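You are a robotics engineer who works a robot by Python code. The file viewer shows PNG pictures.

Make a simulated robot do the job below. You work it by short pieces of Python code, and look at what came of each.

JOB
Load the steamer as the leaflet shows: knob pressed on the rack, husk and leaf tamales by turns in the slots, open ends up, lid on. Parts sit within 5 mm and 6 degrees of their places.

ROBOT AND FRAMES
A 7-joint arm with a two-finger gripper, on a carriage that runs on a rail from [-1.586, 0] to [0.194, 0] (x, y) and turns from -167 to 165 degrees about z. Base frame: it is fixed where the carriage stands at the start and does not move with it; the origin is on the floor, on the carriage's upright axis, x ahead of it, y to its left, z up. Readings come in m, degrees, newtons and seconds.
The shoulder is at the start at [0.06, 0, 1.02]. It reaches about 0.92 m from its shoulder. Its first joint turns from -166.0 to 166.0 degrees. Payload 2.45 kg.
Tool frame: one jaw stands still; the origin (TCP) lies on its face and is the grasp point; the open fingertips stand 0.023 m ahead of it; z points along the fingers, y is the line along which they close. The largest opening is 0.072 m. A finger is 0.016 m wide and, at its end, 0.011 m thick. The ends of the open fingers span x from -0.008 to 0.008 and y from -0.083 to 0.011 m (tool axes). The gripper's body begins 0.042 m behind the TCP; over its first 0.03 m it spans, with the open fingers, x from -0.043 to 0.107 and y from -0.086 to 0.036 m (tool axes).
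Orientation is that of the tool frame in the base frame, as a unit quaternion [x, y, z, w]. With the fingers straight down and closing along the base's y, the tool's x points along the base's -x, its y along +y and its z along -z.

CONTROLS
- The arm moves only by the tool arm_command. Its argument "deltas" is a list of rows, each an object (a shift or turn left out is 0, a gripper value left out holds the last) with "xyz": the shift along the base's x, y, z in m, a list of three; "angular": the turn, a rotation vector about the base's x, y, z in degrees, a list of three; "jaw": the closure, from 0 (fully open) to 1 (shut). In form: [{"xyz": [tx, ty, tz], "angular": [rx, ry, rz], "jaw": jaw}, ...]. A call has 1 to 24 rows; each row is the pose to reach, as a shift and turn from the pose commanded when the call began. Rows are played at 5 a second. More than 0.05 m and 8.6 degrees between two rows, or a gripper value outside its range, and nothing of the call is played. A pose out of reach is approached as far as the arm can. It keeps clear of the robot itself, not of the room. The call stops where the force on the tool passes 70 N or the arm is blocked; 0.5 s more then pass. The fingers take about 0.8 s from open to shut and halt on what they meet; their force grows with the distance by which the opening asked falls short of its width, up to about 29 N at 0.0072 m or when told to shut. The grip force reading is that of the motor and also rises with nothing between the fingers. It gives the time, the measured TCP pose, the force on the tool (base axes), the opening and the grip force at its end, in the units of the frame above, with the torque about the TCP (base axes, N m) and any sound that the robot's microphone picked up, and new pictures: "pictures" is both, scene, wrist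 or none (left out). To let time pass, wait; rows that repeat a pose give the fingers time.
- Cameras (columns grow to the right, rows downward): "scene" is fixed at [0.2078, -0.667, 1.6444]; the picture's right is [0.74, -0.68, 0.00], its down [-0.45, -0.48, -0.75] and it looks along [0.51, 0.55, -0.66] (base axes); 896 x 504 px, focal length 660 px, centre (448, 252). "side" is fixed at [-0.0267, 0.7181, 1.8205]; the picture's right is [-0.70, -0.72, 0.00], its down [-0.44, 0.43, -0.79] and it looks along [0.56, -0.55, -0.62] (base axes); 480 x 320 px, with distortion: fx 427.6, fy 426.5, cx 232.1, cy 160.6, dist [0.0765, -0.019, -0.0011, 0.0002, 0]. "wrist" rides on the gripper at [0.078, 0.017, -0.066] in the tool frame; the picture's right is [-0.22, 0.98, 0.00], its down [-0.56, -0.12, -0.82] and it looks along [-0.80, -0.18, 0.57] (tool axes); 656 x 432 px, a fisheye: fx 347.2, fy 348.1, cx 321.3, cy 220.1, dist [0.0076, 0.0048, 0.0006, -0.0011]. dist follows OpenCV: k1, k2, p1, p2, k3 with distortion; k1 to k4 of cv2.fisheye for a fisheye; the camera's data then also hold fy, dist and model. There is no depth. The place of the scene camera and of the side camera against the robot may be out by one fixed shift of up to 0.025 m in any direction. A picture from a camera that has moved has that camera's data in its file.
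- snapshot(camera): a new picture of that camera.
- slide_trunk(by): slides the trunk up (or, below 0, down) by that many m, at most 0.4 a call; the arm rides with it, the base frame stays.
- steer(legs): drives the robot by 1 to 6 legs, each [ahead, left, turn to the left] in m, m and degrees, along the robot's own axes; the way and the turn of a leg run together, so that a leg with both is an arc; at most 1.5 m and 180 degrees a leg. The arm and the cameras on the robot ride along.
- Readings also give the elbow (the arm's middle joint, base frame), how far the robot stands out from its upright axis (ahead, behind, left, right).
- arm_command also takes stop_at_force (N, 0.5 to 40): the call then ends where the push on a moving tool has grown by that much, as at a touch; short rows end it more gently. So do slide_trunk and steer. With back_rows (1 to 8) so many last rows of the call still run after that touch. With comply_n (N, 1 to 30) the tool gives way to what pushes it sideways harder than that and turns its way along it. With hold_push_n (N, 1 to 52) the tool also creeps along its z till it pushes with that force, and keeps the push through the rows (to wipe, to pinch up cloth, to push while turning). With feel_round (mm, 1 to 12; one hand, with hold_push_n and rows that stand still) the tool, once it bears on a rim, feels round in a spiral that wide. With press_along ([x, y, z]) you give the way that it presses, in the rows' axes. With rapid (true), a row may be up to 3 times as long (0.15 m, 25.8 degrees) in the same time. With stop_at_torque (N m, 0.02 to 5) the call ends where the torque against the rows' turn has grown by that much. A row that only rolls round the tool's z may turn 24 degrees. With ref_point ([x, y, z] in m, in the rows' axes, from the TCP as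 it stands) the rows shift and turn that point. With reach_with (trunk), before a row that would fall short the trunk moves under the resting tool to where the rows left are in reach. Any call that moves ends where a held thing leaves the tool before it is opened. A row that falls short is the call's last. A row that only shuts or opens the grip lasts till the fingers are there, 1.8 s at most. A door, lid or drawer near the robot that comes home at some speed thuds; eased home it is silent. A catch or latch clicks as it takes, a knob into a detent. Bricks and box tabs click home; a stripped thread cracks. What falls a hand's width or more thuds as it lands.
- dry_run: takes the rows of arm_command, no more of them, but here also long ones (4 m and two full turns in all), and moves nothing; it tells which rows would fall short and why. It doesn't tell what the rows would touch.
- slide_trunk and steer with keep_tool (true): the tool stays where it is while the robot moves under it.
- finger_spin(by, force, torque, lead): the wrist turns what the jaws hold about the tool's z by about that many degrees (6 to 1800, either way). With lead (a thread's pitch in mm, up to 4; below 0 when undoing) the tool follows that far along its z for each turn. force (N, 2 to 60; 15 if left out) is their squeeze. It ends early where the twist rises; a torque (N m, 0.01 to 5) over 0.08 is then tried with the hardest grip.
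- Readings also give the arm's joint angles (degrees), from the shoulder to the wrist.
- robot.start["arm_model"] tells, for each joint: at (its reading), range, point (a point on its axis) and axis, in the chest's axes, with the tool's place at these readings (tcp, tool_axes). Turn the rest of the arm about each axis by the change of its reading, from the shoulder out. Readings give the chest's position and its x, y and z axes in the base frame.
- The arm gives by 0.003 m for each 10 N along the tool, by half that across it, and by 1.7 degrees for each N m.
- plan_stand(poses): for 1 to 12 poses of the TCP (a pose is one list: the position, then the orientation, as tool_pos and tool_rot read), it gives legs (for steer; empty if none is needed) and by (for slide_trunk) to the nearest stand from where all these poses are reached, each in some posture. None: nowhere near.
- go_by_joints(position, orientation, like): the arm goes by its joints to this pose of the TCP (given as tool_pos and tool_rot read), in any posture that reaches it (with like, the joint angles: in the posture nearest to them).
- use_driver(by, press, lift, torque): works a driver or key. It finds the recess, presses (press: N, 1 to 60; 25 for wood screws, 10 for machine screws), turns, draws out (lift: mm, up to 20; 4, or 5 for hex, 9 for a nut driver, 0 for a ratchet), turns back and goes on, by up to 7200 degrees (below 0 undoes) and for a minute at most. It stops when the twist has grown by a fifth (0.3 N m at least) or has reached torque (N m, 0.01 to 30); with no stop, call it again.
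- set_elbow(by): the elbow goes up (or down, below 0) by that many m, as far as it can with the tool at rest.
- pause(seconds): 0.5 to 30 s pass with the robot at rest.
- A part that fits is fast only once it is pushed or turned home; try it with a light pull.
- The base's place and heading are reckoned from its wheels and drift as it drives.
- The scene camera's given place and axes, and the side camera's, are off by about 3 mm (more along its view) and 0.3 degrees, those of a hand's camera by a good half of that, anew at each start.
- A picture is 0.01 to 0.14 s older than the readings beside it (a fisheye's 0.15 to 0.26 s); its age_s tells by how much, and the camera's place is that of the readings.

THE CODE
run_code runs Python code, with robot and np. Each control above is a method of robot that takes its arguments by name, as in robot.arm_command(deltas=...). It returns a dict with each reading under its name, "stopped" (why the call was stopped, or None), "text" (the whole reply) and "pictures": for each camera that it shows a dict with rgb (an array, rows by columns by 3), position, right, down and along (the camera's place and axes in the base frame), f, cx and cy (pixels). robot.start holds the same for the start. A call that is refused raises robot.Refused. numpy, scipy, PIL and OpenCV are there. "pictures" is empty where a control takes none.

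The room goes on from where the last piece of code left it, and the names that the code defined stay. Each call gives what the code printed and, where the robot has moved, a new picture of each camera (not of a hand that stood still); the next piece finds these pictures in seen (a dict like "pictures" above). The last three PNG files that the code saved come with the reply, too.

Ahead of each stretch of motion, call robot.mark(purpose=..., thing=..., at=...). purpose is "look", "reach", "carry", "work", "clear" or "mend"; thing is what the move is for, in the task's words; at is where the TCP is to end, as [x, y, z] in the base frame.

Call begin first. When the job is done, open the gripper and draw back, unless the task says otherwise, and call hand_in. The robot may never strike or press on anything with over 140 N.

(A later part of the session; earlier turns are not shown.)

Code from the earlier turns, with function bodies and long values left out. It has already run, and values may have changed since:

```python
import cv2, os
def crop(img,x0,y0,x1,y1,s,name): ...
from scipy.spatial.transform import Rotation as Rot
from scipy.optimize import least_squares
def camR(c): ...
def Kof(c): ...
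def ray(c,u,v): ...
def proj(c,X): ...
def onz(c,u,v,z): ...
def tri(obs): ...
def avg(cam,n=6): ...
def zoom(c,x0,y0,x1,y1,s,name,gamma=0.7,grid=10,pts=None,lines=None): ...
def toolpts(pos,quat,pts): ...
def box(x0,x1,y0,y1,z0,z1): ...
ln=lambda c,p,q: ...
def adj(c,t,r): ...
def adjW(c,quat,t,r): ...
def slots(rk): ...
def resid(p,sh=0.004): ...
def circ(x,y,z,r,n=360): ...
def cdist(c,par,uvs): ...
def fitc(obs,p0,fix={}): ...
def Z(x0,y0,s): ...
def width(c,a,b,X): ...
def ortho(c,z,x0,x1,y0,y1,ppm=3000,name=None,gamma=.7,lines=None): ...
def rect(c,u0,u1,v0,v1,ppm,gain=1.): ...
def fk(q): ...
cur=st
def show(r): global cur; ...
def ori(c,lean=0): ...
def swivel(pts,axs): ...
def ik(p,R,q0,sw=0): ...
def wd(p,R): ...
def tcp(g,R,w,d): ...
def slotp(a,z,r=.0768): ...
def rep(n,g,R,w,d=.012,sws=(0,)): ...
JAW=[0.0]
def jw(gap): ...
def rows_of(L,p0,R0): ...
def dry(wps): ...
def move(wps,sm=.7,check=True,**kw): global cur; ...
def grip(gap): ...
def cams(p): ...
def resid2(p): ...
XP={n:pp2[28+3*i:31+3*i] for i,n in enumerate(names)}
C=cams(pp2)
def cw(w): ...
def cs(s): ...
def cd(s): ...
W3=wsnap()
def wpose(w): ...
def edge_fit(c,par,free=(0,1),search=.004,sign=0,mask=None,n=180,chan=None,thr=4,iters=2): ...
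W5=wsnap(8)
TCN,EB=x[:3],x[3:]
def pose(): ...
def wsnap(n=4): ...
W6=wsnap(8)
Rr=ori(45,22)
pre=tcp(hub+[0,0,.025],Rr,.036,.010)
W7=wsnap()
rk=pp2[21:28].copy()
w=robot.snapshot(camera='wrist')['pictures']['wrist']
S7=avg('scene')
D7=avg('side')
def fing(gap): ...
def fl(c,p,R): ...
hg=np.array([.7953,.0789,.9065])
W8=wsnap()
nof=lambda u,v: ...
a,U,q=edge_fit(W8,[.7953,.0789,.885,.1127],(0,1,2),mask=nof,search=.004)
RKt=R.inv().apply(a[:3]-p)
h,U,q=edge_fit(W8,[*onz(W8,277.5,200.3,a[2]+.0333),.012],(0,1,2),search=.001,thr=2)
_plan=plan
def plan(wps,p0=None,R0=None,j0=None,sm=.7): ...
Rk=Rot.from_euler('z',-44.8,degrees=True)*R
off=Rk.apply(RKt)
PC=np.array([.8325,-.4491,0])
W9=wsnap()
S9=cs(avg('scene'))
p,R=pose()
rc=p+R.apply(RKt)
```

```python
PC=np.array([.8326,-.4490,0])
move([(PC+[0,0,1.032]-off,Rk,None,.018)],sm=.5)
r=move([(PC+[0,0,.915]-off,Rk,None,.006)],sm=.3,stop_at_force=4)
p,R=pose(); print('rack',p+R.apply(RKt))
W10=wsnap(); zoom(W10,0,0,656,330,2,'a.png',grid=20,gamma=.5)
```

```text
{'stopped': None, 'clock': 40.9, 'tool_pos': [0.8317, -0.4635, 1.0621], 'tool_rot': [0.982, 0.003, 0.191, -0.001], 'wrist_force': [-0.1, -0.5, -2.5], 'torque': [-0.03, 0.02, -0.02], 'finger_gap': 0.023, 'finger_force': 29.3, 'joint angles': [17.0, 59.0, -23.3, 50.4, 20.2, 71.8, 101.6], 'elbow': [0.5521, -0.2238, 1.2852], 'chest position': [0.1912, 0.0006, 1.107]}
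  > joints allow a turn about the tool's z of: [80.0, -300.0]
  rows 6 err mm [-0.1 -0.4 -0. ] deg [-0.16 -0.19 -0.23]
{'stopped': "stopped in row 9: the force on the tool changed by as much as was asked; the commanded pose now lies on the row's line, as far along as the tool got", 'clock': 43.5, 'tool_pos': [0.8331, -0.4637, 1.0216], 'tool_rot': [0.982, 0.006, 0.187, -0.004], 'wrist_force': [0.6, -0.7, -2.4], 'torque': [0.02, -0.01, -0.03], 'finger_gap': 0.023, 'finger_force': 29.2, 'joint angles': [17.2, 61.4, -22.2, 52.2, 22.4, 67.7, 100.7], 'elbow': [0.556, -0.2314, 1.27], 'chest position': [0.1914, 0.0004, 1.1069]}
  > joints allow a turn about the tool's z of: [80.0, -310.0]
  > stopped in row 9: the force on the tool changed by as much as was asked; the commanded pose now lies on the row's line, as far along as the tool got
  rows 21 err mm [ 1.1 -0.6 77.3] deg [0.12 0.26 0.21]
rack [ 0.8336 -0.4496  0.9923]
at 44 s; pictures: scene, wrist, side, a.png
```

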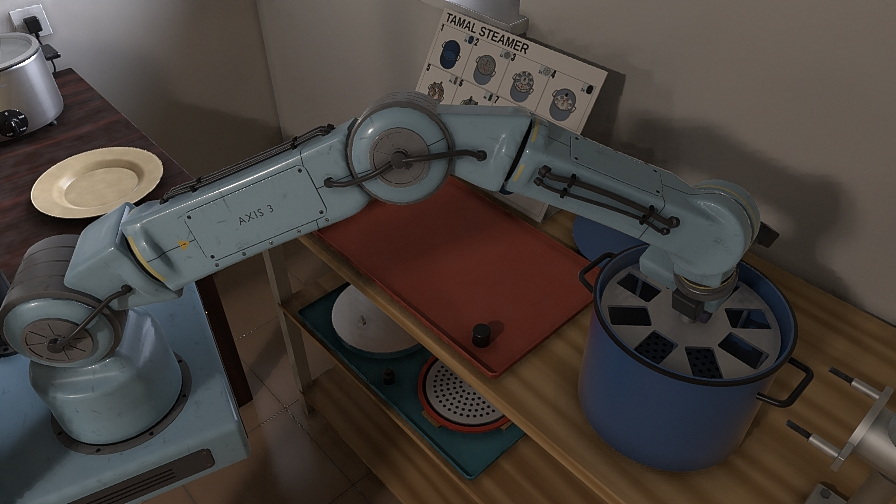

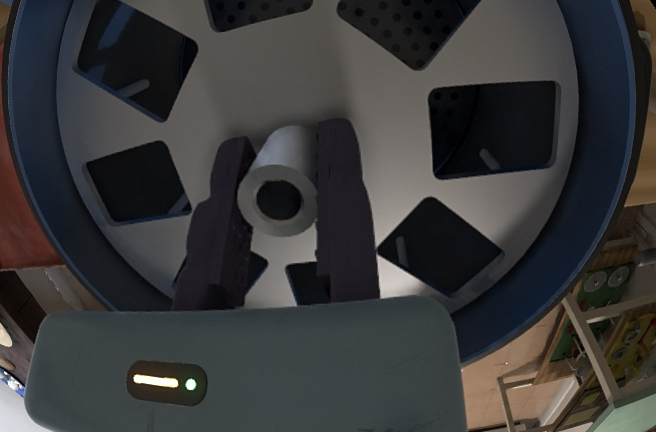

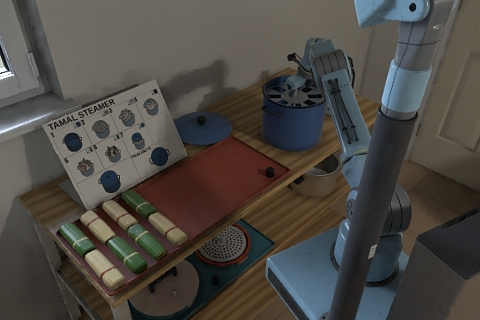

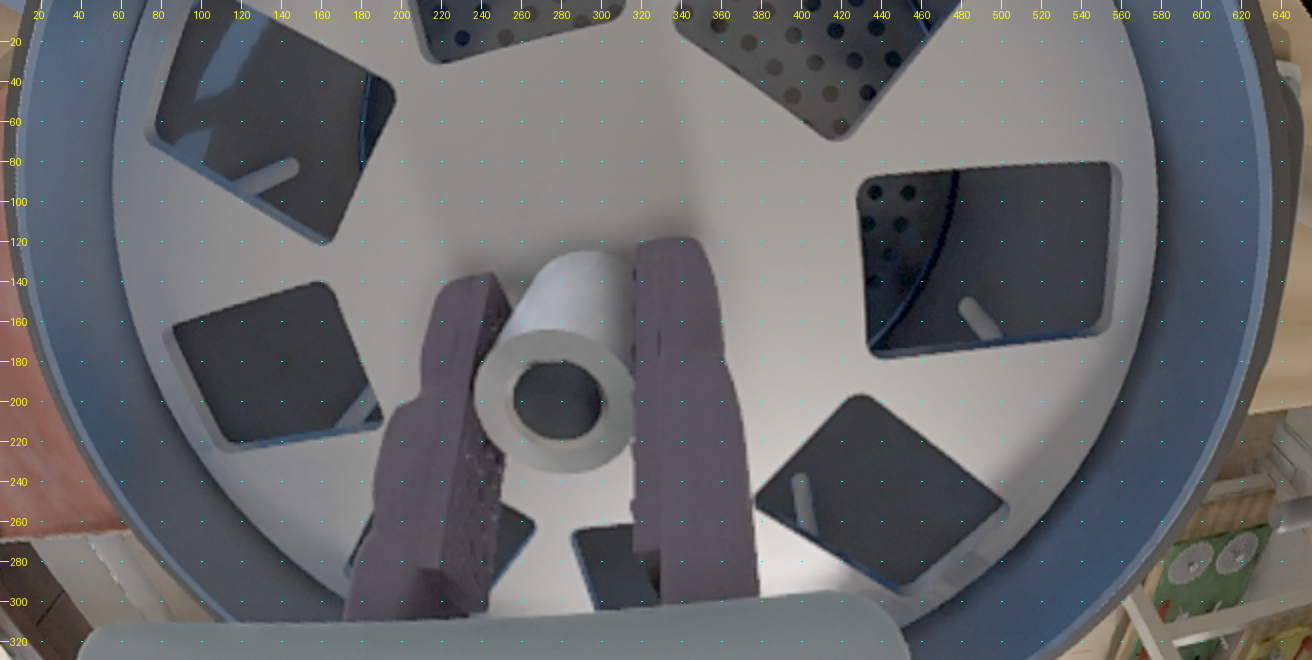

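```python
W10=wsnap(10); p,R=pose(); rc=p+R.apply(RKt)
okm=lambda u,v: v<290
print('rim',edge_fit(W10,[.8328,-.4503,1.019,.117],(0,1,2),search=.002,sign=1,thr=1.5,mask=okm)[::2])
print('rim9',edge_fit(W9,[.8328,-.4503,1.019,.117],(0,1,2),search=.003,sign=1,thr=1.5,mask=okm,chan=(-.5,0,1))[::2])
print('disc',edge_fit(W10,[*rc,.1127],(0,1,2),search=.002,sign=-1,thr=1.5,mask=okm)[::2])
def dots(c,z,thr=.86):
    g=cv2.GaussianBlur(c['rgb'].astype(np.float32)[...,:2].mean(2),(0,0),1); bg=cv2.morphologyEx(g,cv2.MORPH_CLOSE,cv2.getStructuringElement(cv2.MORPH_ELLIPSE,(17,17)))
    n,lab,s,ce=cv2.connectedComponentsWithStats((g<bg*thr).astype(np.uint8))
    return np.array([ce[i] for i in range(1,n) if 25<s[i,4]<130 and abs(s[i,2]-s[i,3])<=3 and s[i,4]>.65*s[i,2]*s[i,3] and ce[i][1]>7])
def dotfit(c,z,ctr,rings=None):
    U=dots(c,z); X=np.array([onz(c,*u,z) for u in U]); k=np.linalg.norm(X[:,:2]-ctr,axis=1)<.108; return U[k],X[k]
U6,X6=dotfit(cw(W3),.8256,np.array([.8629,-.144])); rr=np.sort(np.linalg.norm(X6[:,:2]-[.8629,-.144],axis=1)); 
rings=np.array([np.median(g) for g in np.split(rr,np.where(np.diff(rr)>.004)[0]+1) if len(g)>3]); print(rings)
def platefit(c,z=.857):
    U,X=dotfit(c,z,PC[:2]); D=np.array([ray(c,*u) for u in U]); o=c['position']
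    def f(v):
        X=o+D*((v[2]-o[2])/D[:,2:]); d=np.linalg.norm(X[:,:2]-v[:2],axis=1)[:,None]-rings; return d[np.arange(len(d)),abs(d).argmin(1)]*1000
    s=least_squares(f,[*PC[:2],z],loss='cauchy',f_scale=.3,x_scale=1e-3); return s.x,len(U),np.median(abs(s.fun)),U
for nm,c in(('W5',cw(W5)),('W6',W6),('W10',W10)): print(nm,platefit(c)[:3])
print('rack',rc,'hubtop',onz(W10,277.5,200.3,rc[2]+.0345))
zoom(W10,170,0,500,190,4,'a.png',gamma=.45,pts=platefit(W10)[3],lines=[proj(W10,circ(*PC[:2],.857,.1138))])
```

```text
rim (array([ 0.8315, -0.4507,  1.0173,  0.117 ]), (62, 62, np.float64(0.06)))
rim9 (array([ 0.8291, -0.4501,  1.0173,  0.117 ]), (58, 45, np.float64(0.16)))
disc (array([ 0.8328, -0.4491,  0.9924,  0.1127]), (76, 73, np.float64(0.15)))
[0.0201 0.033  0.0458 0.0587 0.0716 0.0845 0.0974]
W5 (array([ 0.8337, -0.4493,  0.858 ]), 128, np.float64(0.09730054634725024))
W6 (array([ 0.8313, -0.4499,  0.858 ]), 139, np.float64(0.09016326827451793))
W10 (array([ 0.8331, -0.4499,  0.8563]), 13, np.float64(0.08736286506424995))
rack [ 0.8336 -0.4496  0.9923] hubtop [ 0.8349 -0.4503  1.0268]
at 44 s; pictures: a.png
```

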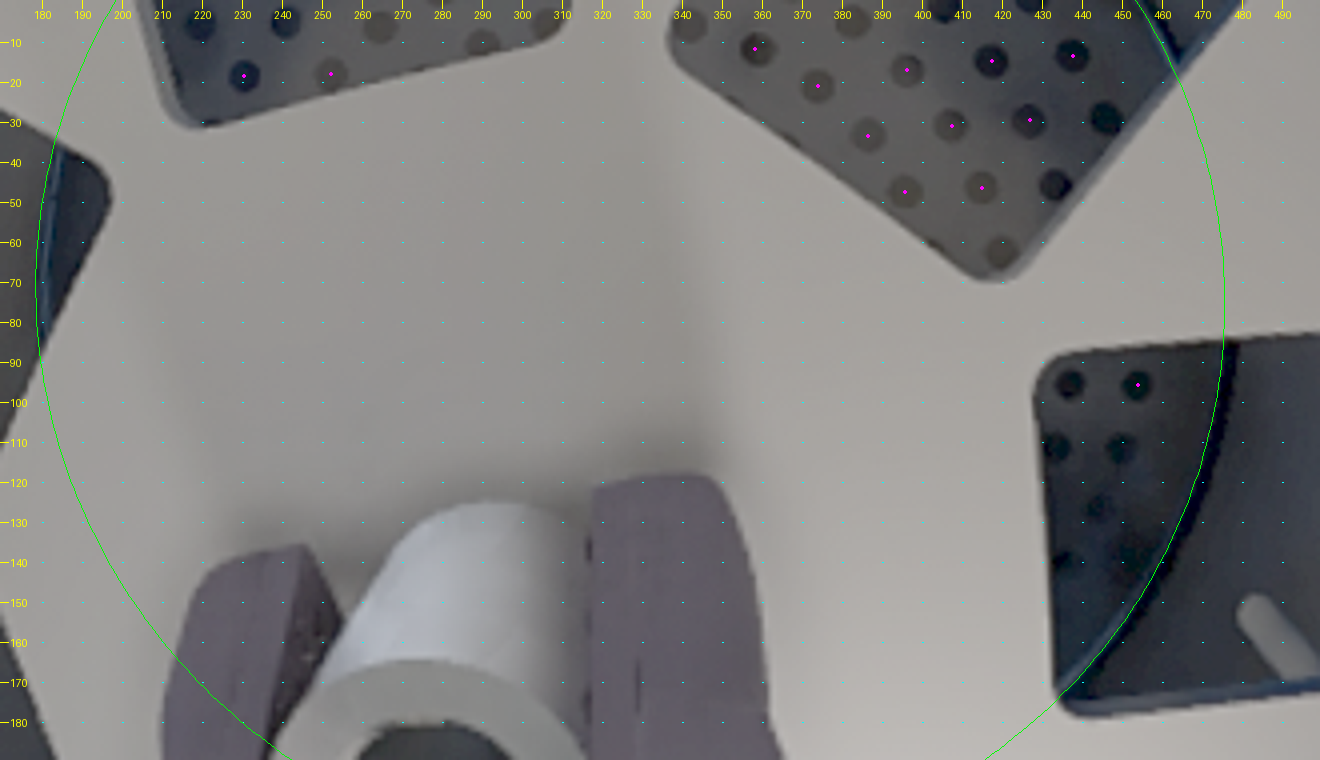

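```python
p,R=pose(); d=np.array([-.0014,0.0001,0])
r=move([(p+d+[0,0,.0008],R,None,.0008),(p+d+[0,0,-.006],R,None,.002),(p+d+[0,0,-.078],R,None,.006)],sm=.3,stop_at_force=5)
p,R=pose(); print('rack',p+R.apply(RKt))
W11=wsnap(8); zoom(W11,0,0,656,330,2,'a.png',grid=20,gamma=.5); print(platefit(W11)[:3])
```

```text
{'stopped': "stopped in row 19: the force on the tool changed by as much as was asked; the commanded pose now lies on the row's line, as far along as the tool got", 'clock': 48.2, 'tool_pos': [0.8324, -0.4634, 0.9526], 'tool_rot': [0.982, 0.005, 0.188, -0.003], 'wrist_force': [-1.0, 0.5, -0.1], 'torque': [-0.07, -0.03, 0.0], 'finger_gap': 0.023, 'finger_force': 28.7, 'joint angles': [17.7, 65.8, -20.2, 54.9, 27.1, 59.6, 99.5], 'elbow': [0.5672, -0.2336, 1.241], 'chest position': [0.1912, 0.0006, 1.1069]}
  > joints allow a turn about the tool's z of: [90.0, -310.0]
  > stopped in row 19: the force on the tool changed by as much as was asked; the commanded pose now lies on the row's line, as far along as the tool got
  rows 19 err mm [0.1 0.2 8.7] deg [-0.05 -0.08 -0.12]
rack [ 0.8324 -0.4493  0.923 ]
(array([ 0.8323, -0.4492,  0.8568]), 12, np.float64(0.06862740228596662))
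at 48 s; pictures: scene, wrist, side, a.png
```

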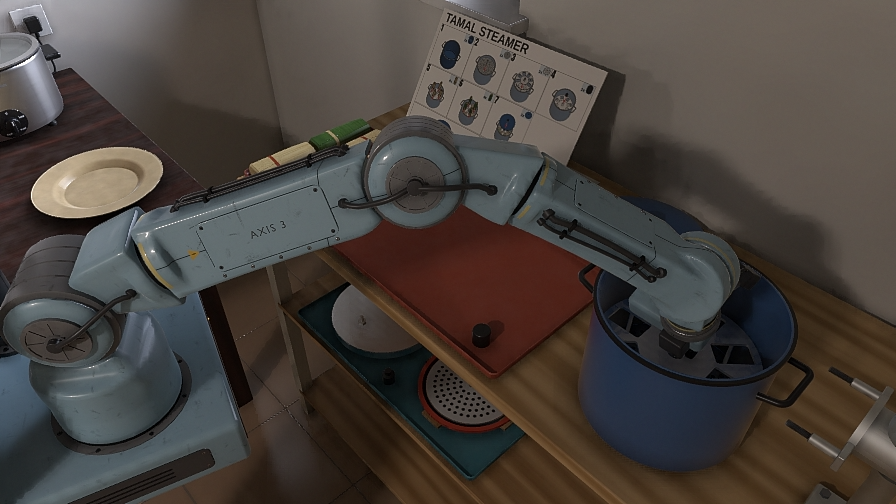

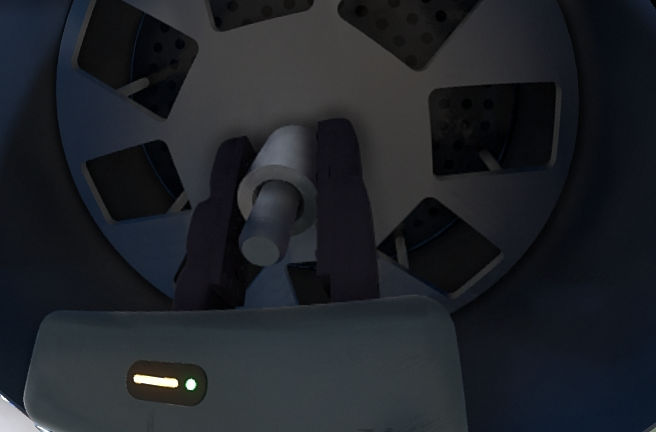

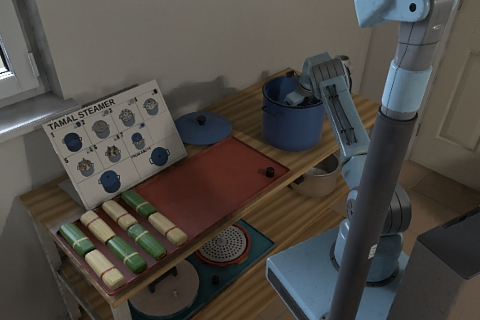

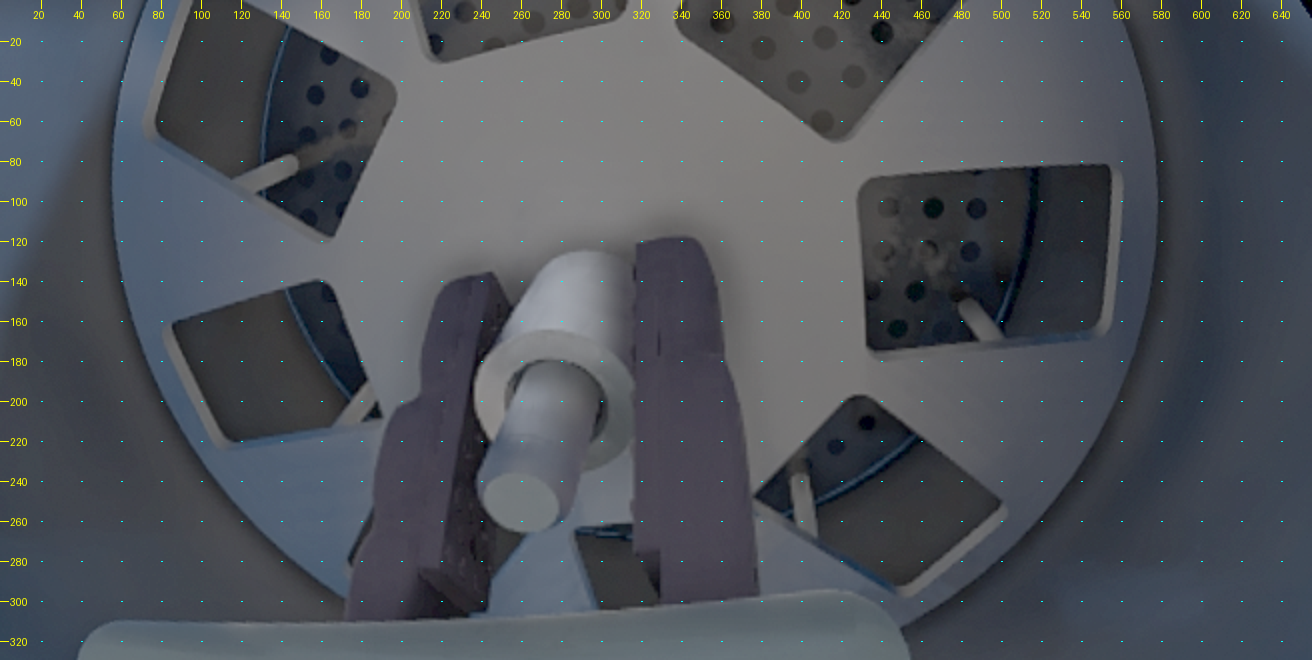

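```python
print('post top',onz(W11,259.3,250.7,.978))
robot.mark(purpose='clear',thing='rack',at=[.83,-.465,1.06])
def release(gap,back=.003):
    "open; the fixed finger then steps off the thing"
    p,R=pose(); y=R.apply([0,1,0]); JAW[0]=jw(gap); return show(robot.arm_command(deltas=[{'jaw':JAW[0]}]))
release(.04); p,R=pose(); y=R.apply([0,1,0])
Rn=ori(30,22); kn=np.array([.7162,-.195,.8487]); pre=tcp(kn+[0,0,.028],Rn,.04,.012)
robot.mark(purpose='reach',thing='knob',at=list(tcp(kn-[0,0,.008],Rn,.03,.012)))
move([(p+y*.005+[0,0,.004],R,None,.006),(p+y*.006+[0,0,.11],R,.046,.035),([.80,-.38,1.08],ori(10,22)),([.74,-.24,1.05],Rn),(pre+[0,0,.04],Rn),(pre,Rn,None,.02)])
W12=wsnap(); zoom(W12,180,40,420,240,5,'a.png',lines=[proj(W12,circ(*kn,.0135)),proj(W12,circ(*kn[:2],.823,.0143))])
```

```text
post top [ 0.8319 -0.4489  0.978 ]
{'stopped': None, 'clock': 48.8, 'tool_pos': [0.8304, -0.4631, 0.9525], 'tool_rot': [0.982, 0.005, 0.188, -0.002], 'wrist_force': [0.1, -0.8, 0.0], 'torque': [-0.03, 0.01, 0.0], 'finger_gap': 0.0401, 'finger_force': 0.1, 'joint angles': [17.6, 65.6, -20.1, 55.3, 27.2, 59.3, 99.4], 'elbow': [0.5653, -0.2354, 1.244], 'chest position': [0.1912, 0.0006, 1.107]}
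  > mean force: [-0.15, -0.17, -0.73]
  > joints allow a turn about the tool's z of: [90.0, -310.0]
{'stopped': None, 'clock': 52.7, 'tool_pos': [0.725, -0.2176, 0.8891], 'tool_rot': [0.948, 0.255, 0.186, -0.051], 'wrist_force': [-0.6, 0.4, -0.1], 'torque': [0.0, -0.03, 0.0], 'finger_gap': 0.0447, 'finger_force': 0.1, 'joint angles': [18.7, 48.6, 5.8, 111.0, 53.3, 20.4, 58.6], 'elbow': [0.5269, -0.1981, 1.3471], 'chest position': [0.1912, 0.0006, 1.1067]}
  > joints allow a turn about the tool's z of: [140.0, -340.0]
  rows 19 err mm [ 0.8 -0.1 -0.2] deg [ 0.2  -0.14  0.15]
at 53 s; pictures: scene, wrist, side, a.png
```

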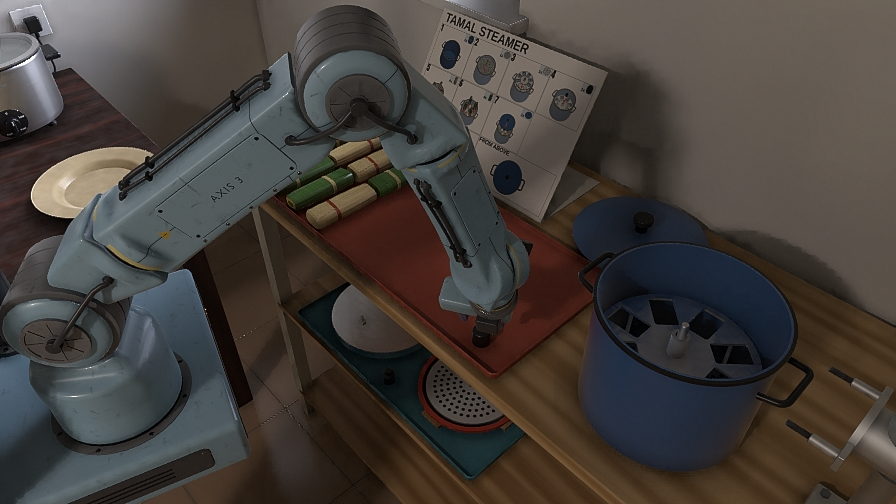

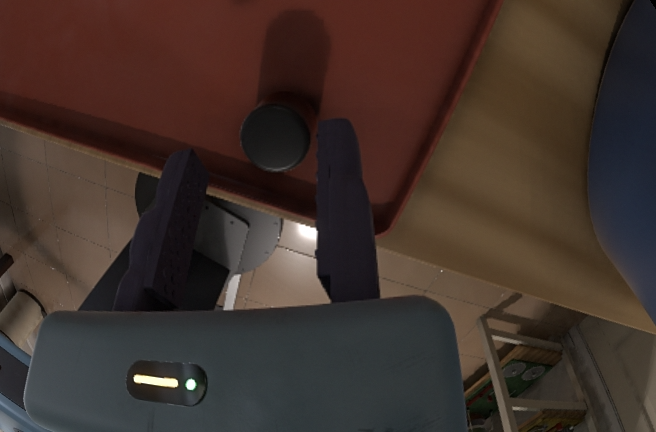

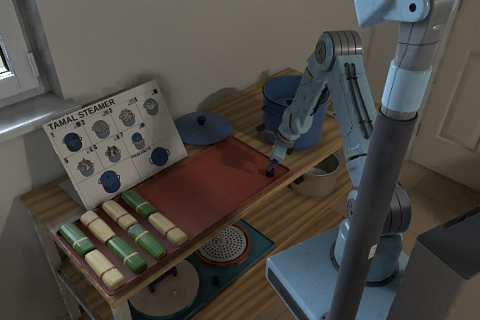

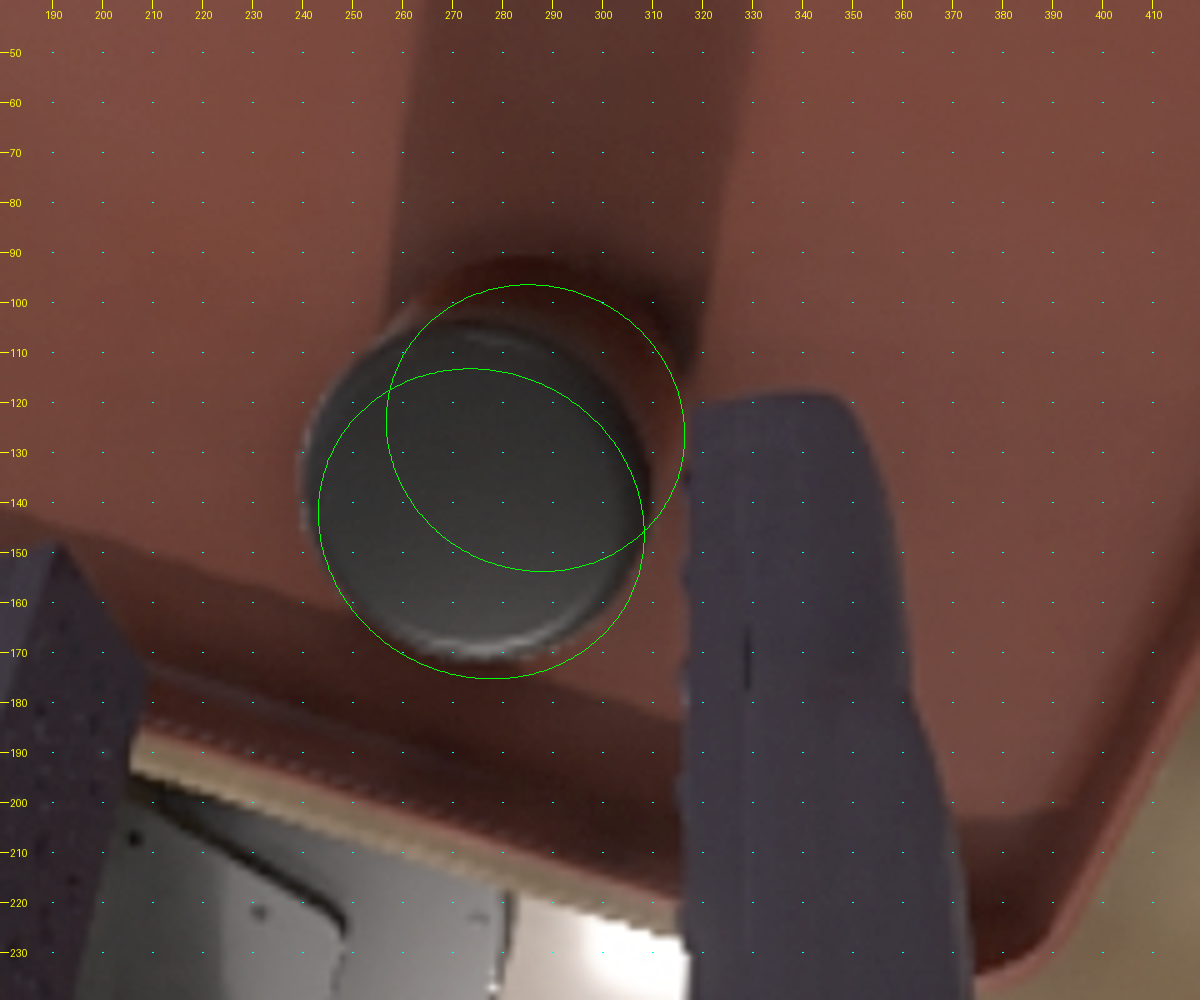

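```python
SR=cs(avg('scene',8))
k2=onz(W12,274.3,137.5,.847); print(k2)
kg=np.array([.7*k2[0]+.3*kn[0],.7*k2[1]+.3*kn[1],.8405])
move([(tcp(kg+[0,0,.012],Rn,.038,.012),Rn,.046,.02),(tcp(kg,Rn,.031,.012),Rn,.042,.008)])
grip(0)
W13=wsnap(); zoom(W13,180,80,400,270,6,'a.png')
```

```text
[ 0.7187 -0.1936  0.847 ]
{'stopped': None, 'clock': 54.3, 'tool_pos': [0.7228, -0.2135, 0.8537], 'tool_rot': [0.949, 0.251, 0.185, -0.05], 'wrist_force': [1.0, -0.1, 0.6], 'torque': [-0.02, 0.01, -0.01], 'finger_gap': 0.042, 'finger_force': 0.1, 'joint angles': [22.5, 53.5, 11.5, 110.8, 58.8, 13.4, 54.6], 'elbow': [0.5284, -0.2245, 1.3209], 'chest position': [0.1912, 0.0006, 1.1067]}
  > joints allow a turn about the tool's z of: [140.0, -350.0]
  rows 7 err mm [-1.1 -0.9  0.2] deg [ 0.19 -0.07 -0.34]
{'stopped': None, 'clock': 55.1, 'tool_pos': [0.7227, -0.2135, 0.8539], 'tool_rot': [0.949, 0.251, 0.185, -0.05], 'wrist_force': [0.5, -0.6, -0.5], 'torque': [0.03, 0.0, 0.0], 'finger_gap': 0.0289, 'finger_force': 29.1, 'joint angles': [22.5, 53.5, 11.4, 110.8, 58.8, 13.4, 54.6], 'elbow': [0.5294, -0.2236, 1.3182], 'chest position': [0.1911, 0.0007, 1.1067]}
  > mean force: [0.08, 0.0, 0.27]
  > joints allow a turn about the tool's z of: [140.0, -350.0]
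at 55 s; pictures: scene, wrist, side, a.png
```

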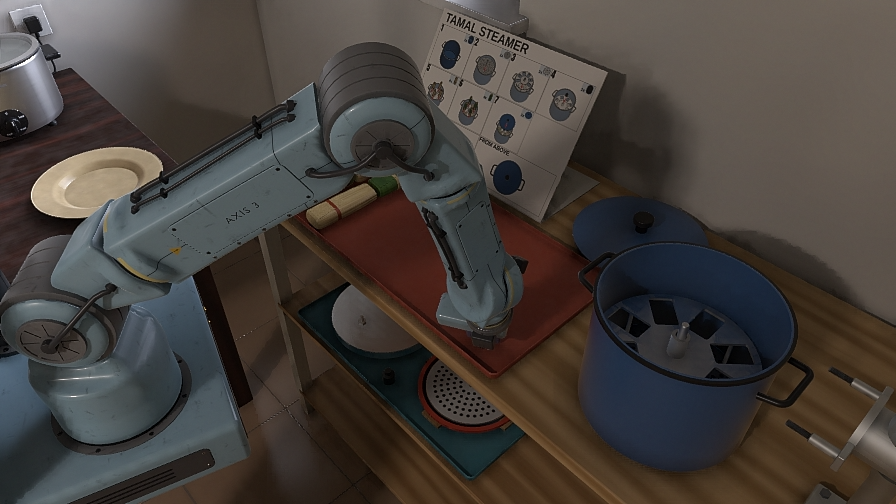

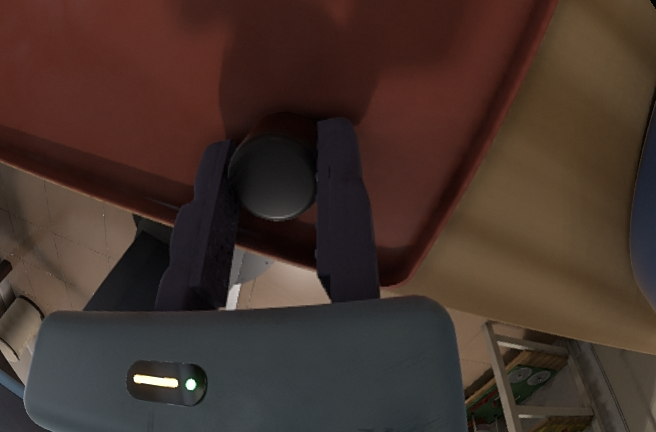

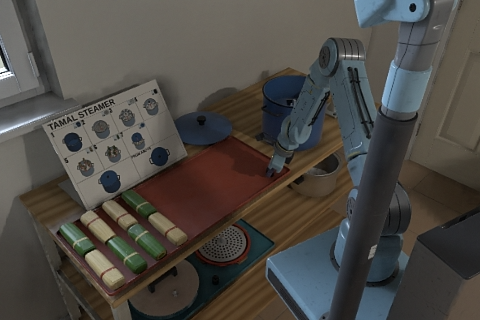

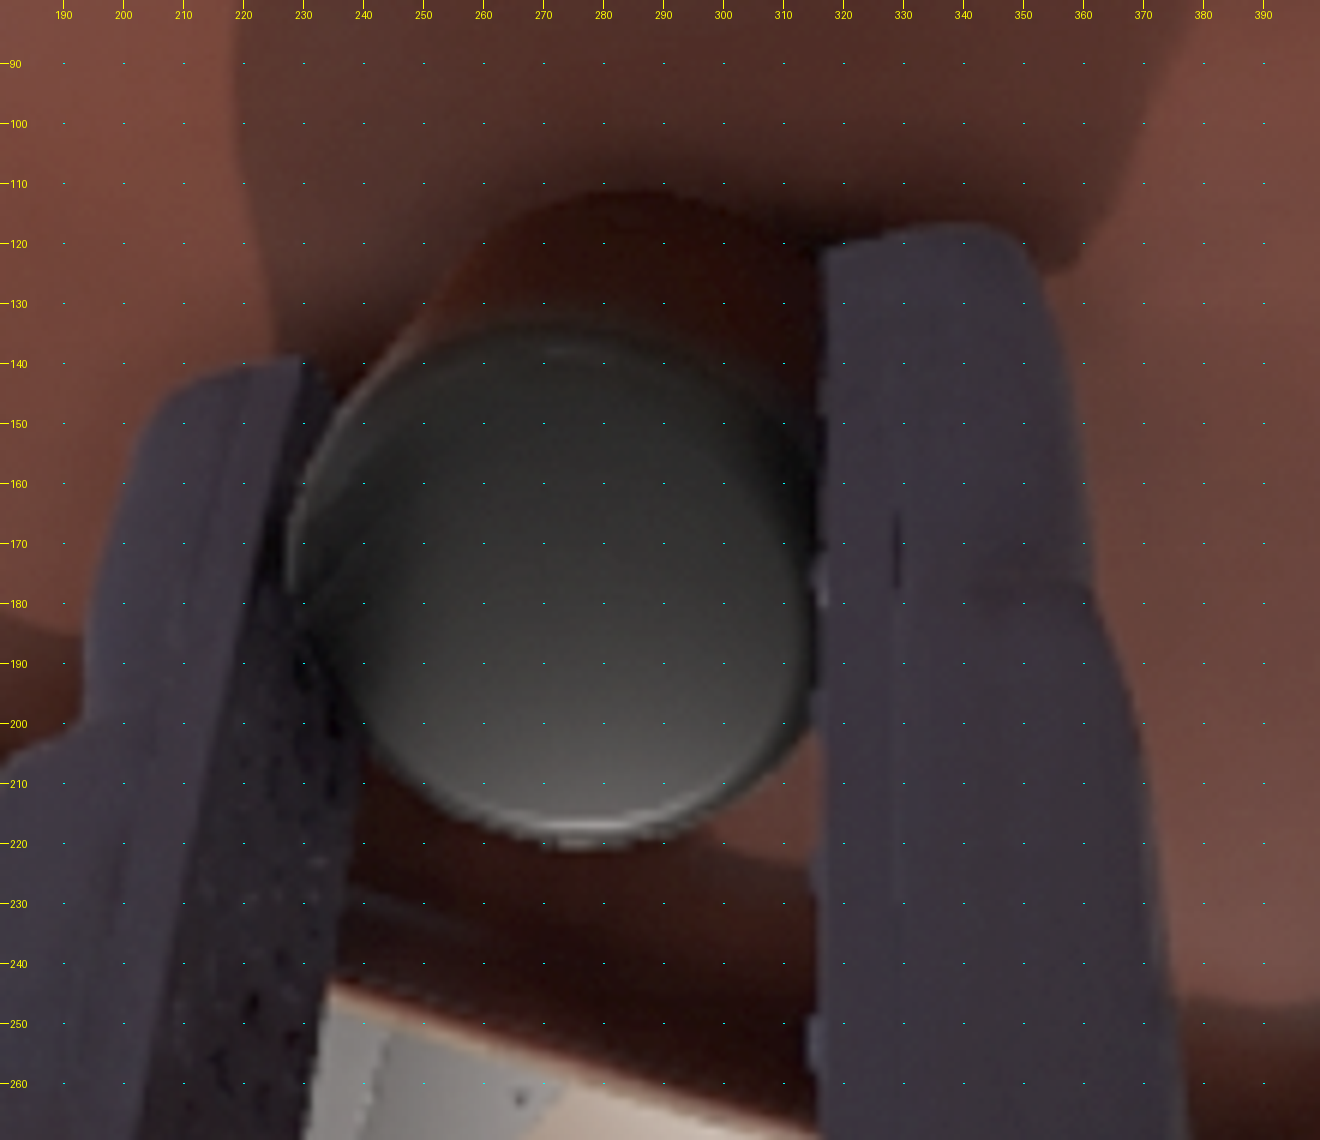

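```python
zz=Z(180,80,6); U=zz([(286,560),(305,470),(400,760),(480,826),(580,850),(700,828),(780,770),(815,722),(560,310)])
def pfit(c,U,par,free):
    par=np.array(par,float)
    def f(v):
        p=par.copy(); p[list(free)]=v; return [(np.linalg.norm(onz(c,*u,p[2])[:2]-p[:2])-p[3])*1000 for u in U]
    s=least_squares(f,par[list(free)],x_scale=1e-3); par[list(free)]=s.x; return par,s.fun.round(2)
kt,res=pfit(W13,U,[.718,-.195,.847,.015],(0,1,2)); print(kt,res)
kb,res=pfit(W13,zz([(520,218),(620,190),(700,200),(780,240)]),[*kt[:2],.823,.015],(0,1)); print(kb,res)
p,R=pose(); KNt=R.inv().apply(np.array([*kt[:2],.823])-p); print(KNt)
Rk=Rot.from_euler('z',-29.6,degrees=True)*R; off=Rk.apply(KNt); PC=np.array([.8318,-.4491,0])
robot.mark(purpose='carry',thing='knob',at=list(PC+[0,0,.957]-off))
move([(p+[0,0,.03],R,None,.025),(p+[.01,-.01,.19],R,None,.04),([.77,-.32,1.085],ori(12,22)),(PC+[-.005,.01,1.045]-off,Rk),(PC+[0,0,1.01]-off,Rk,None,.025),(PC+[0,0,.984]-off,Rk,None,.012)])
W14=wsnap(10); p,R=pose(); print('knob bottom',p+R.apply(KNt))
nof=lambda u,v: not(v>292 or (150<u<260 and v>130) or (310<u<385 and v>110))
print('disc',edge_fit(W14,[*PC[:2],.923,.1127],(0,1,2),search=.003,sign=-1,thr=1,mask=nof)[::2]); print(platefit(W14)[:3])
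print('disc11',edge_fit(W11,[*PC[:2],.923,.1127],(0,1,2),search=.003,sign=-1,thr=1,mask=nof)[::2])
rk[:4]=[*PC[:2],.923,.3]
zoom(W14,60,0,600,310,3,'a.png',grid=20,gamma=.5,lines=[proj(W14,s[[0,1,2,3,0]]) for s in slots(rk)])
```

```text
[ 0.7189 -0.1965  0.8492  0.015 ] [-0.03 -0.17 -0.72  0.43  0.57  0.22 -0.27 -0.47  0.33]
[ 0.7177 -0.1962  0.823   0.015 ] [-0.05  0.05  0.03 -0.04]
[-0.0059 -0.0129  0.029 ]
{'stopped': None, 'clock': 59.1, 'tool_pos': [0.8284, -0.4651, 1.0142], 'tool_rot': [0.982, 0.0, 0.19, 0.0], 'wrist_force': [0.6, -0.1, -0.4], 'torque': [0.01, -0.01, 0.01], 'finger_gap': 0.0289, 'finger_force': 28.9, 'joint angles': [16.4, 61.1, -23.8, 55.0, 25.6, 65.5, 99.5], 'elbow': [0.5574, -0.2226, 1.2716], 'chest position': [0.1912, 0.0006, 1.1067]}
  > joints allow a turn about the tool's z of: [80.0, -310.0]
  rows 19 err mm [ 0.6  0.4 -0.7] deg [-0.17  0.23 -0.01]
knob bottom [ 0.8322 -0.4488  0.9832]
disc (array([ 0.8324, -0.449 ,  0.9217,  0.1127]), (83, 82, np.float64(0.09)))
(array([ 0.8326, -0.4495,  0.8563]), 15, np.float64(0.15283217630041035))
disc11 (array([ 0.8321, -0.4489,  0.923 ,  0.1127]), (74, 74, np.float64(0.09)))
at 59 s; pictures: scene, wrist, side, a.png
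```

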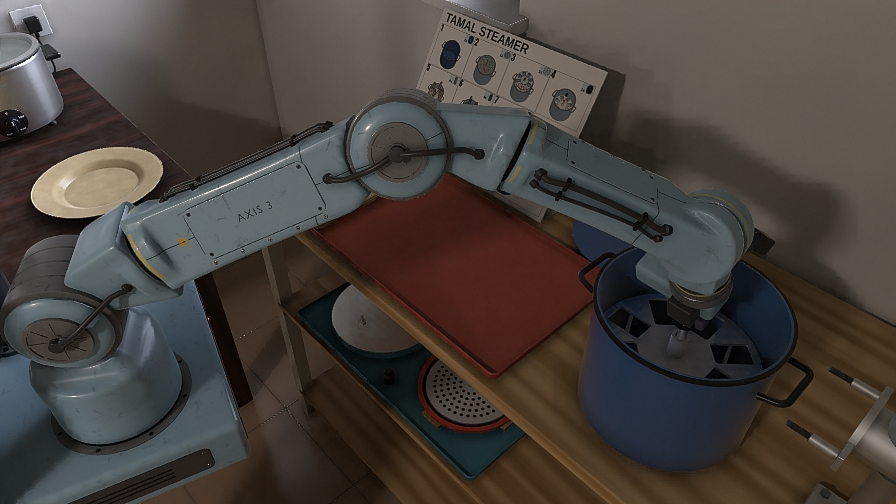

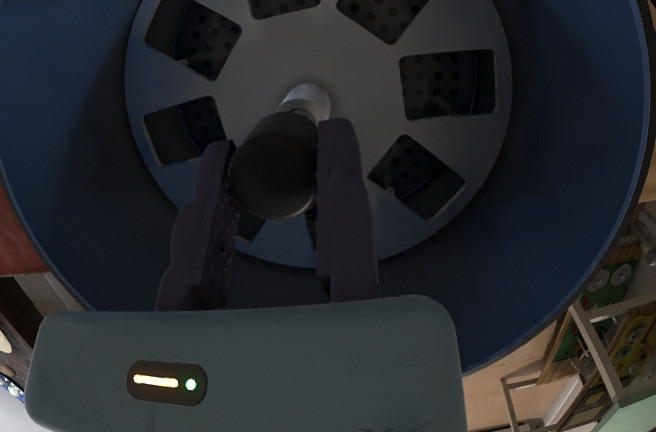

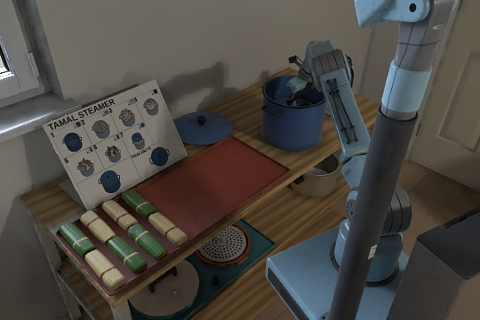

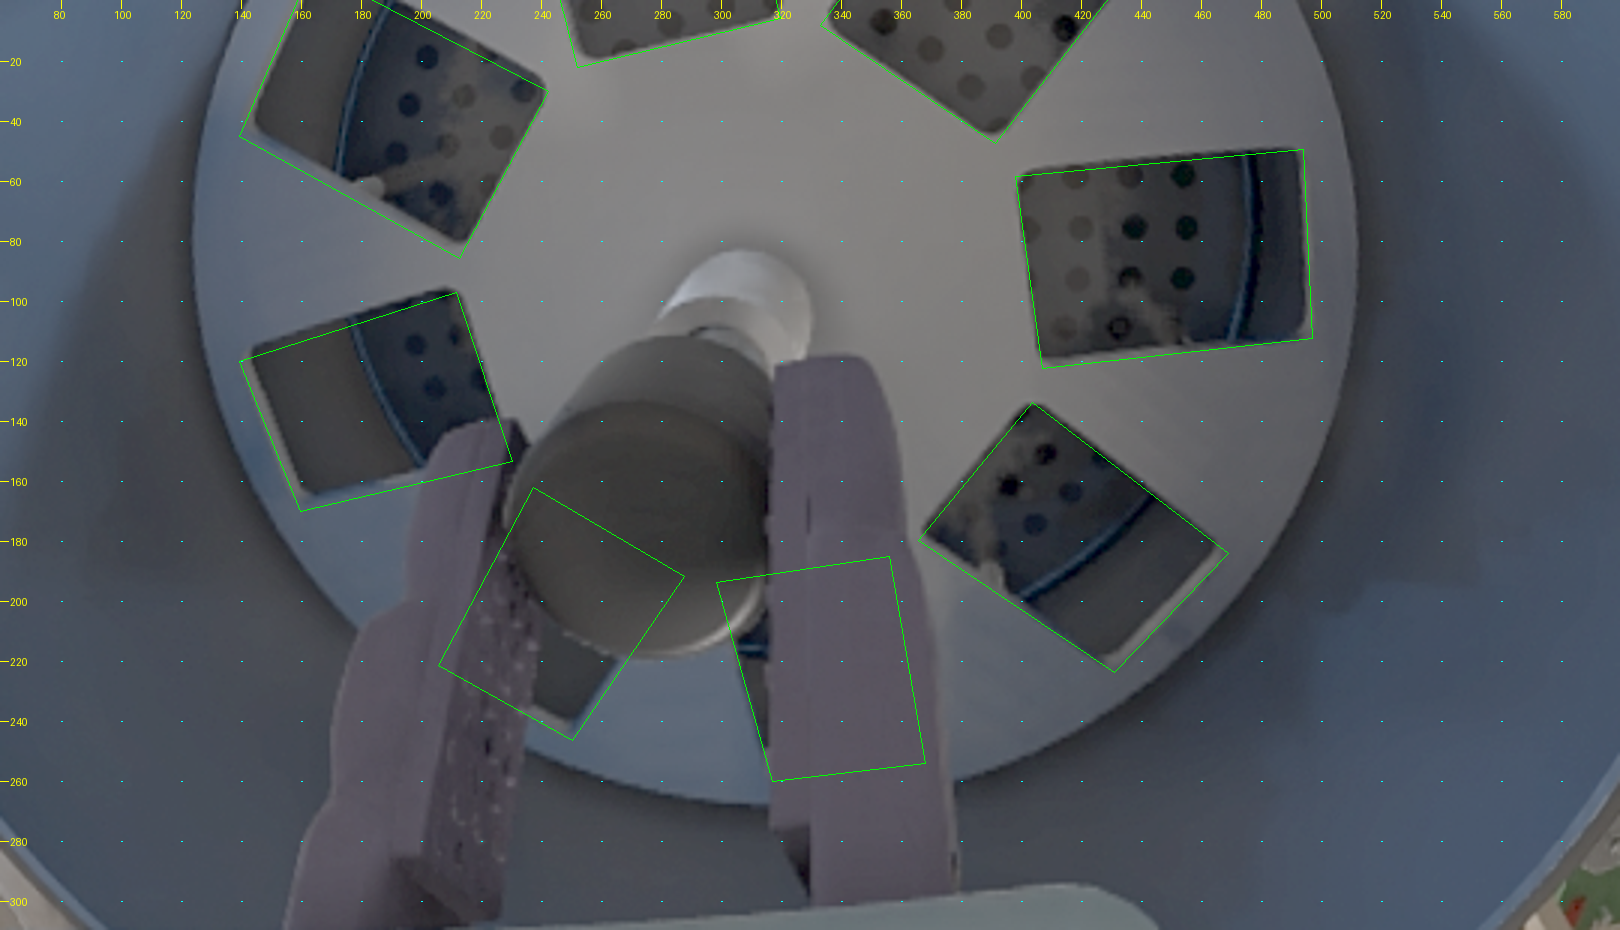

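```python
p,R=pose(); d=np.array([.0006,-.0009,0])
robot.mark(purpose='work',thing='knob',at=list(p+d+[0,0,-.026]))
r=move([(p+d+[0,0,-.001],R,None,.001),(p+d+[0,0,-.03],R,None,.002)],sm=.3,stop_at_force=6)
p,R=pose(); print('knob bottom',p+R.apply(KNt))
W15=wsnap(8); zoom(W15,180,60,400,270,5,'a.png',gamma=.5)
```

```text
{'stopped': "stopped in row 17: the force on the tool changed by as much as was asked; the commanded pose now lies on the row's line, as far along as the tool got", 'clock': 62.9, 'tool_pos': [0.8282, -0.466, 0.9903], 'tool_rot': [0.981, 0.002, 0.192, 0.003], 'wrist_force': [-0.3, 1.2, 0.0], 'torque': [-0.12, -0.1, 0.01], 'finger_gap': 0.0289, 'finger_force': 29.0, 'joint angles': [16.6, 62.8, -23.1, 55.5, 27.3, 62.6, 99.1], 'elbow': [0.5611, -0.2262, 1.2652], 'chest position': [0.1911, 0.0007, 1.1066]}
  > joints allow a turn about the tool's z of: [90.0, -310.0]
  > heard: snap
  > stopped in row 17: the force on the tool changed by as much as was asked; the commanded pose now lies on the row's line, as far along as the tool got
  rows 18 err mm [-0.3 -0.5  5.9] deg [-0.36 -0.21  0.13]
knob bottom [ 0.8326 -0.4503  0.9591]
at 63 s; pictures: scene, wrist, side, a.png
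```

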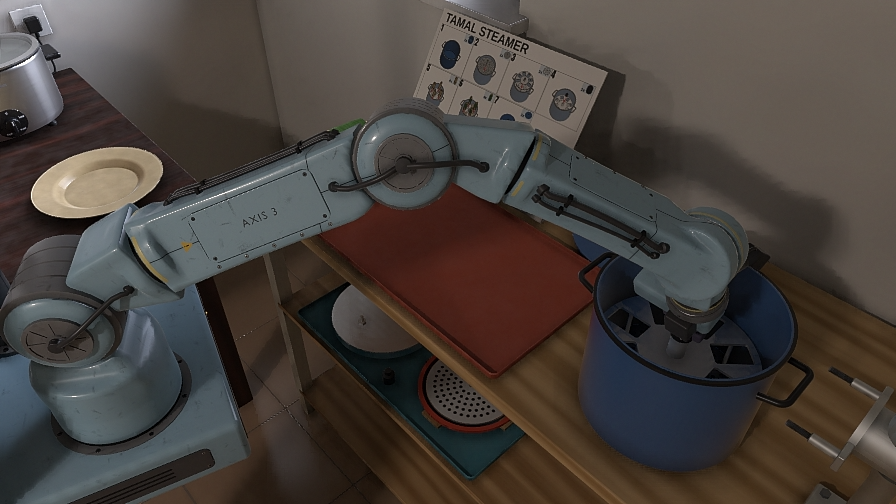

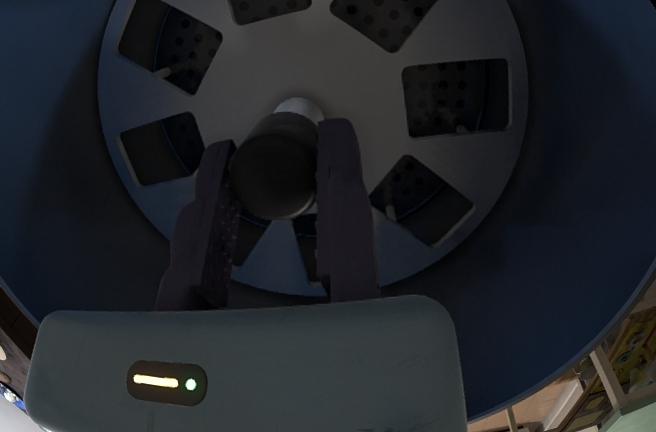

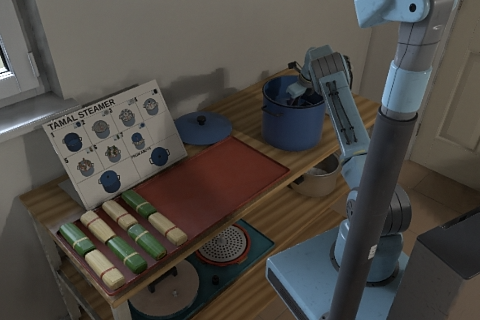

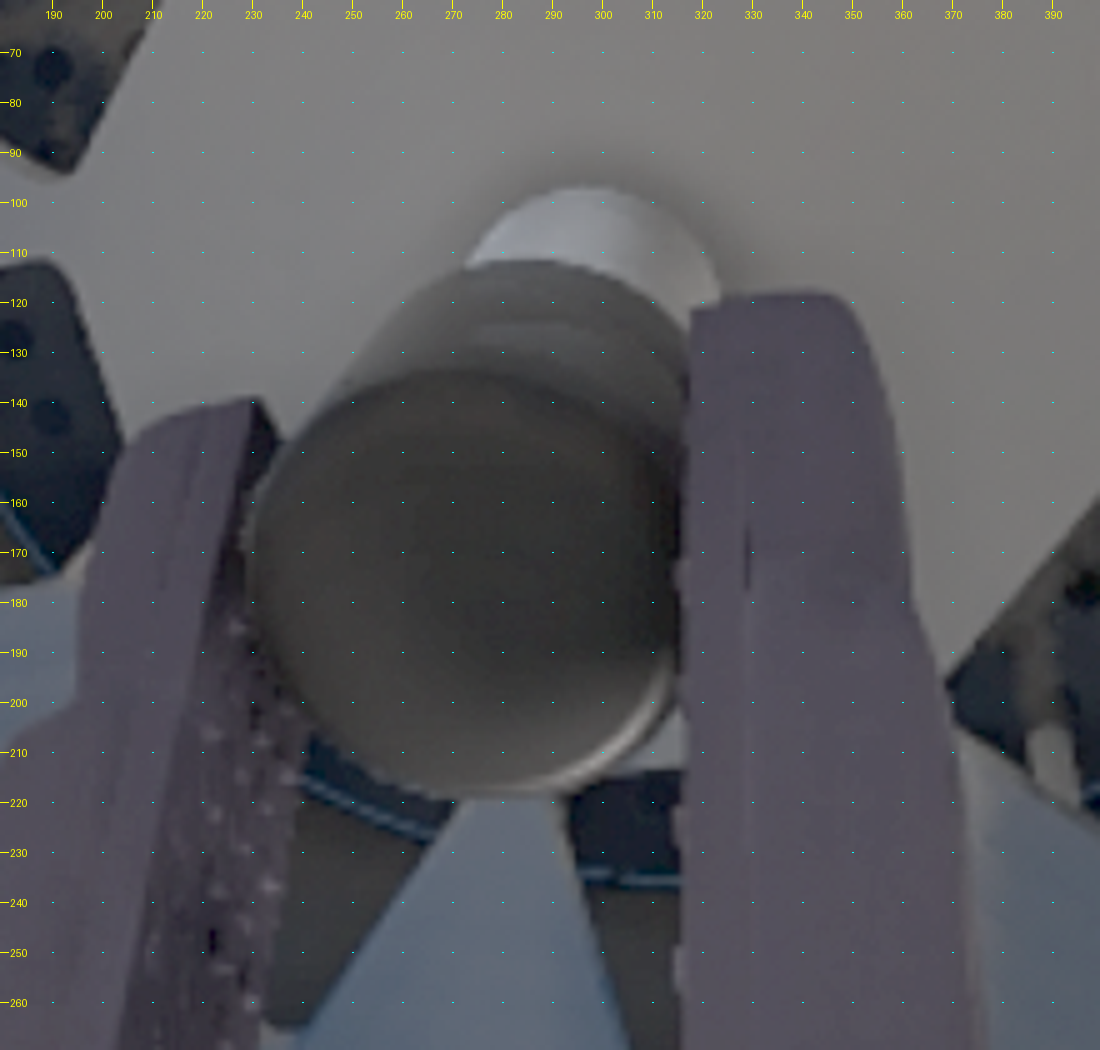

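```python
show(robot.arm_command(deltas=[{'xyz':[0,0,-.0015*k]} for k in range(1,7)],stop_at_force=18))
print('knob bottom',pose()[0]+R.apply(KNt))
show(robot.arm_command(deltas=[{'xyz':[0,0,z]} for z in(.0015,.003,.003,.003)]))
W16=wsnap(8); print('knob bottom',pose()[0]+R.apply(KNt),'plate',platefit(W16,.859)[:3],platefit(W15)[:3])
print(np.abs(cv2.GaussianBlur(W16['rgb'].astype(float)-W15['rgb'],(0,0),1))[20:250,130:500].max())
```

```text
{'stopped': None, 'clock': 64.3, 'tool_pos': [0.8283, -0.4659, 0.9902], 'tool_rot': [0.981, -0.001, 0.194, 0.001], 'wrist_force': [-1.1, -0.7, 14.6], 'torque': [-0.01, 0.07, -0.03], 'finger_gap': 0.0289, 'finger_force': 29.3, 'joint angles': [16.8, 63.1, -23.0, 55.0, 27.4, 63.0, 99.1], 'elbow': [0.5611, -0.2307, 1.2596], 'chest position': [0.1917, 0.0003, 1.1073]}
  > joints allow a turn about the tool's z of: [90.0, -310.0]
knob bottom [ 0.8325 -0.4503  0.9596]
{'stopped': None, 'clock': 65.2, 'tool_pos': [0.8283, -0.4659, 0.9902], 'tool_rot': [0.981, -0.001, 0.194, 0.001], 'wrist_force': [3.0, -2.7, 10.5], 'torque': [-0.14, 0.06, -0.12], 'finger_gap': 0.0289, 'finger_force': 29.1, 'joint angles': [16.8, 62.9, -23.0, 55.3, 27.5, 62.8, 99.0], 'elbow': [0.5603, -0.2263, 1.2593], 'chest position': [0.1922, -0.0, 1.1072]}
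  > mean force: [2.22, -2.01, 10.01]
  > joints allow a turn about the tool's z of: [90.0, -310.0]
knob bottom [ 0.8325 -0.4503  0.9596] plate (array([ 0.8317, -0.4493,  0.8574]), 16, np.float64(0.05195851076989291)) (array([ 0.8319, -0.4492,  0.8564]), 16, np.float64(0.1707657283835165))
26.46749229554478
at 65 s; pictures: scene, wrist, side
```

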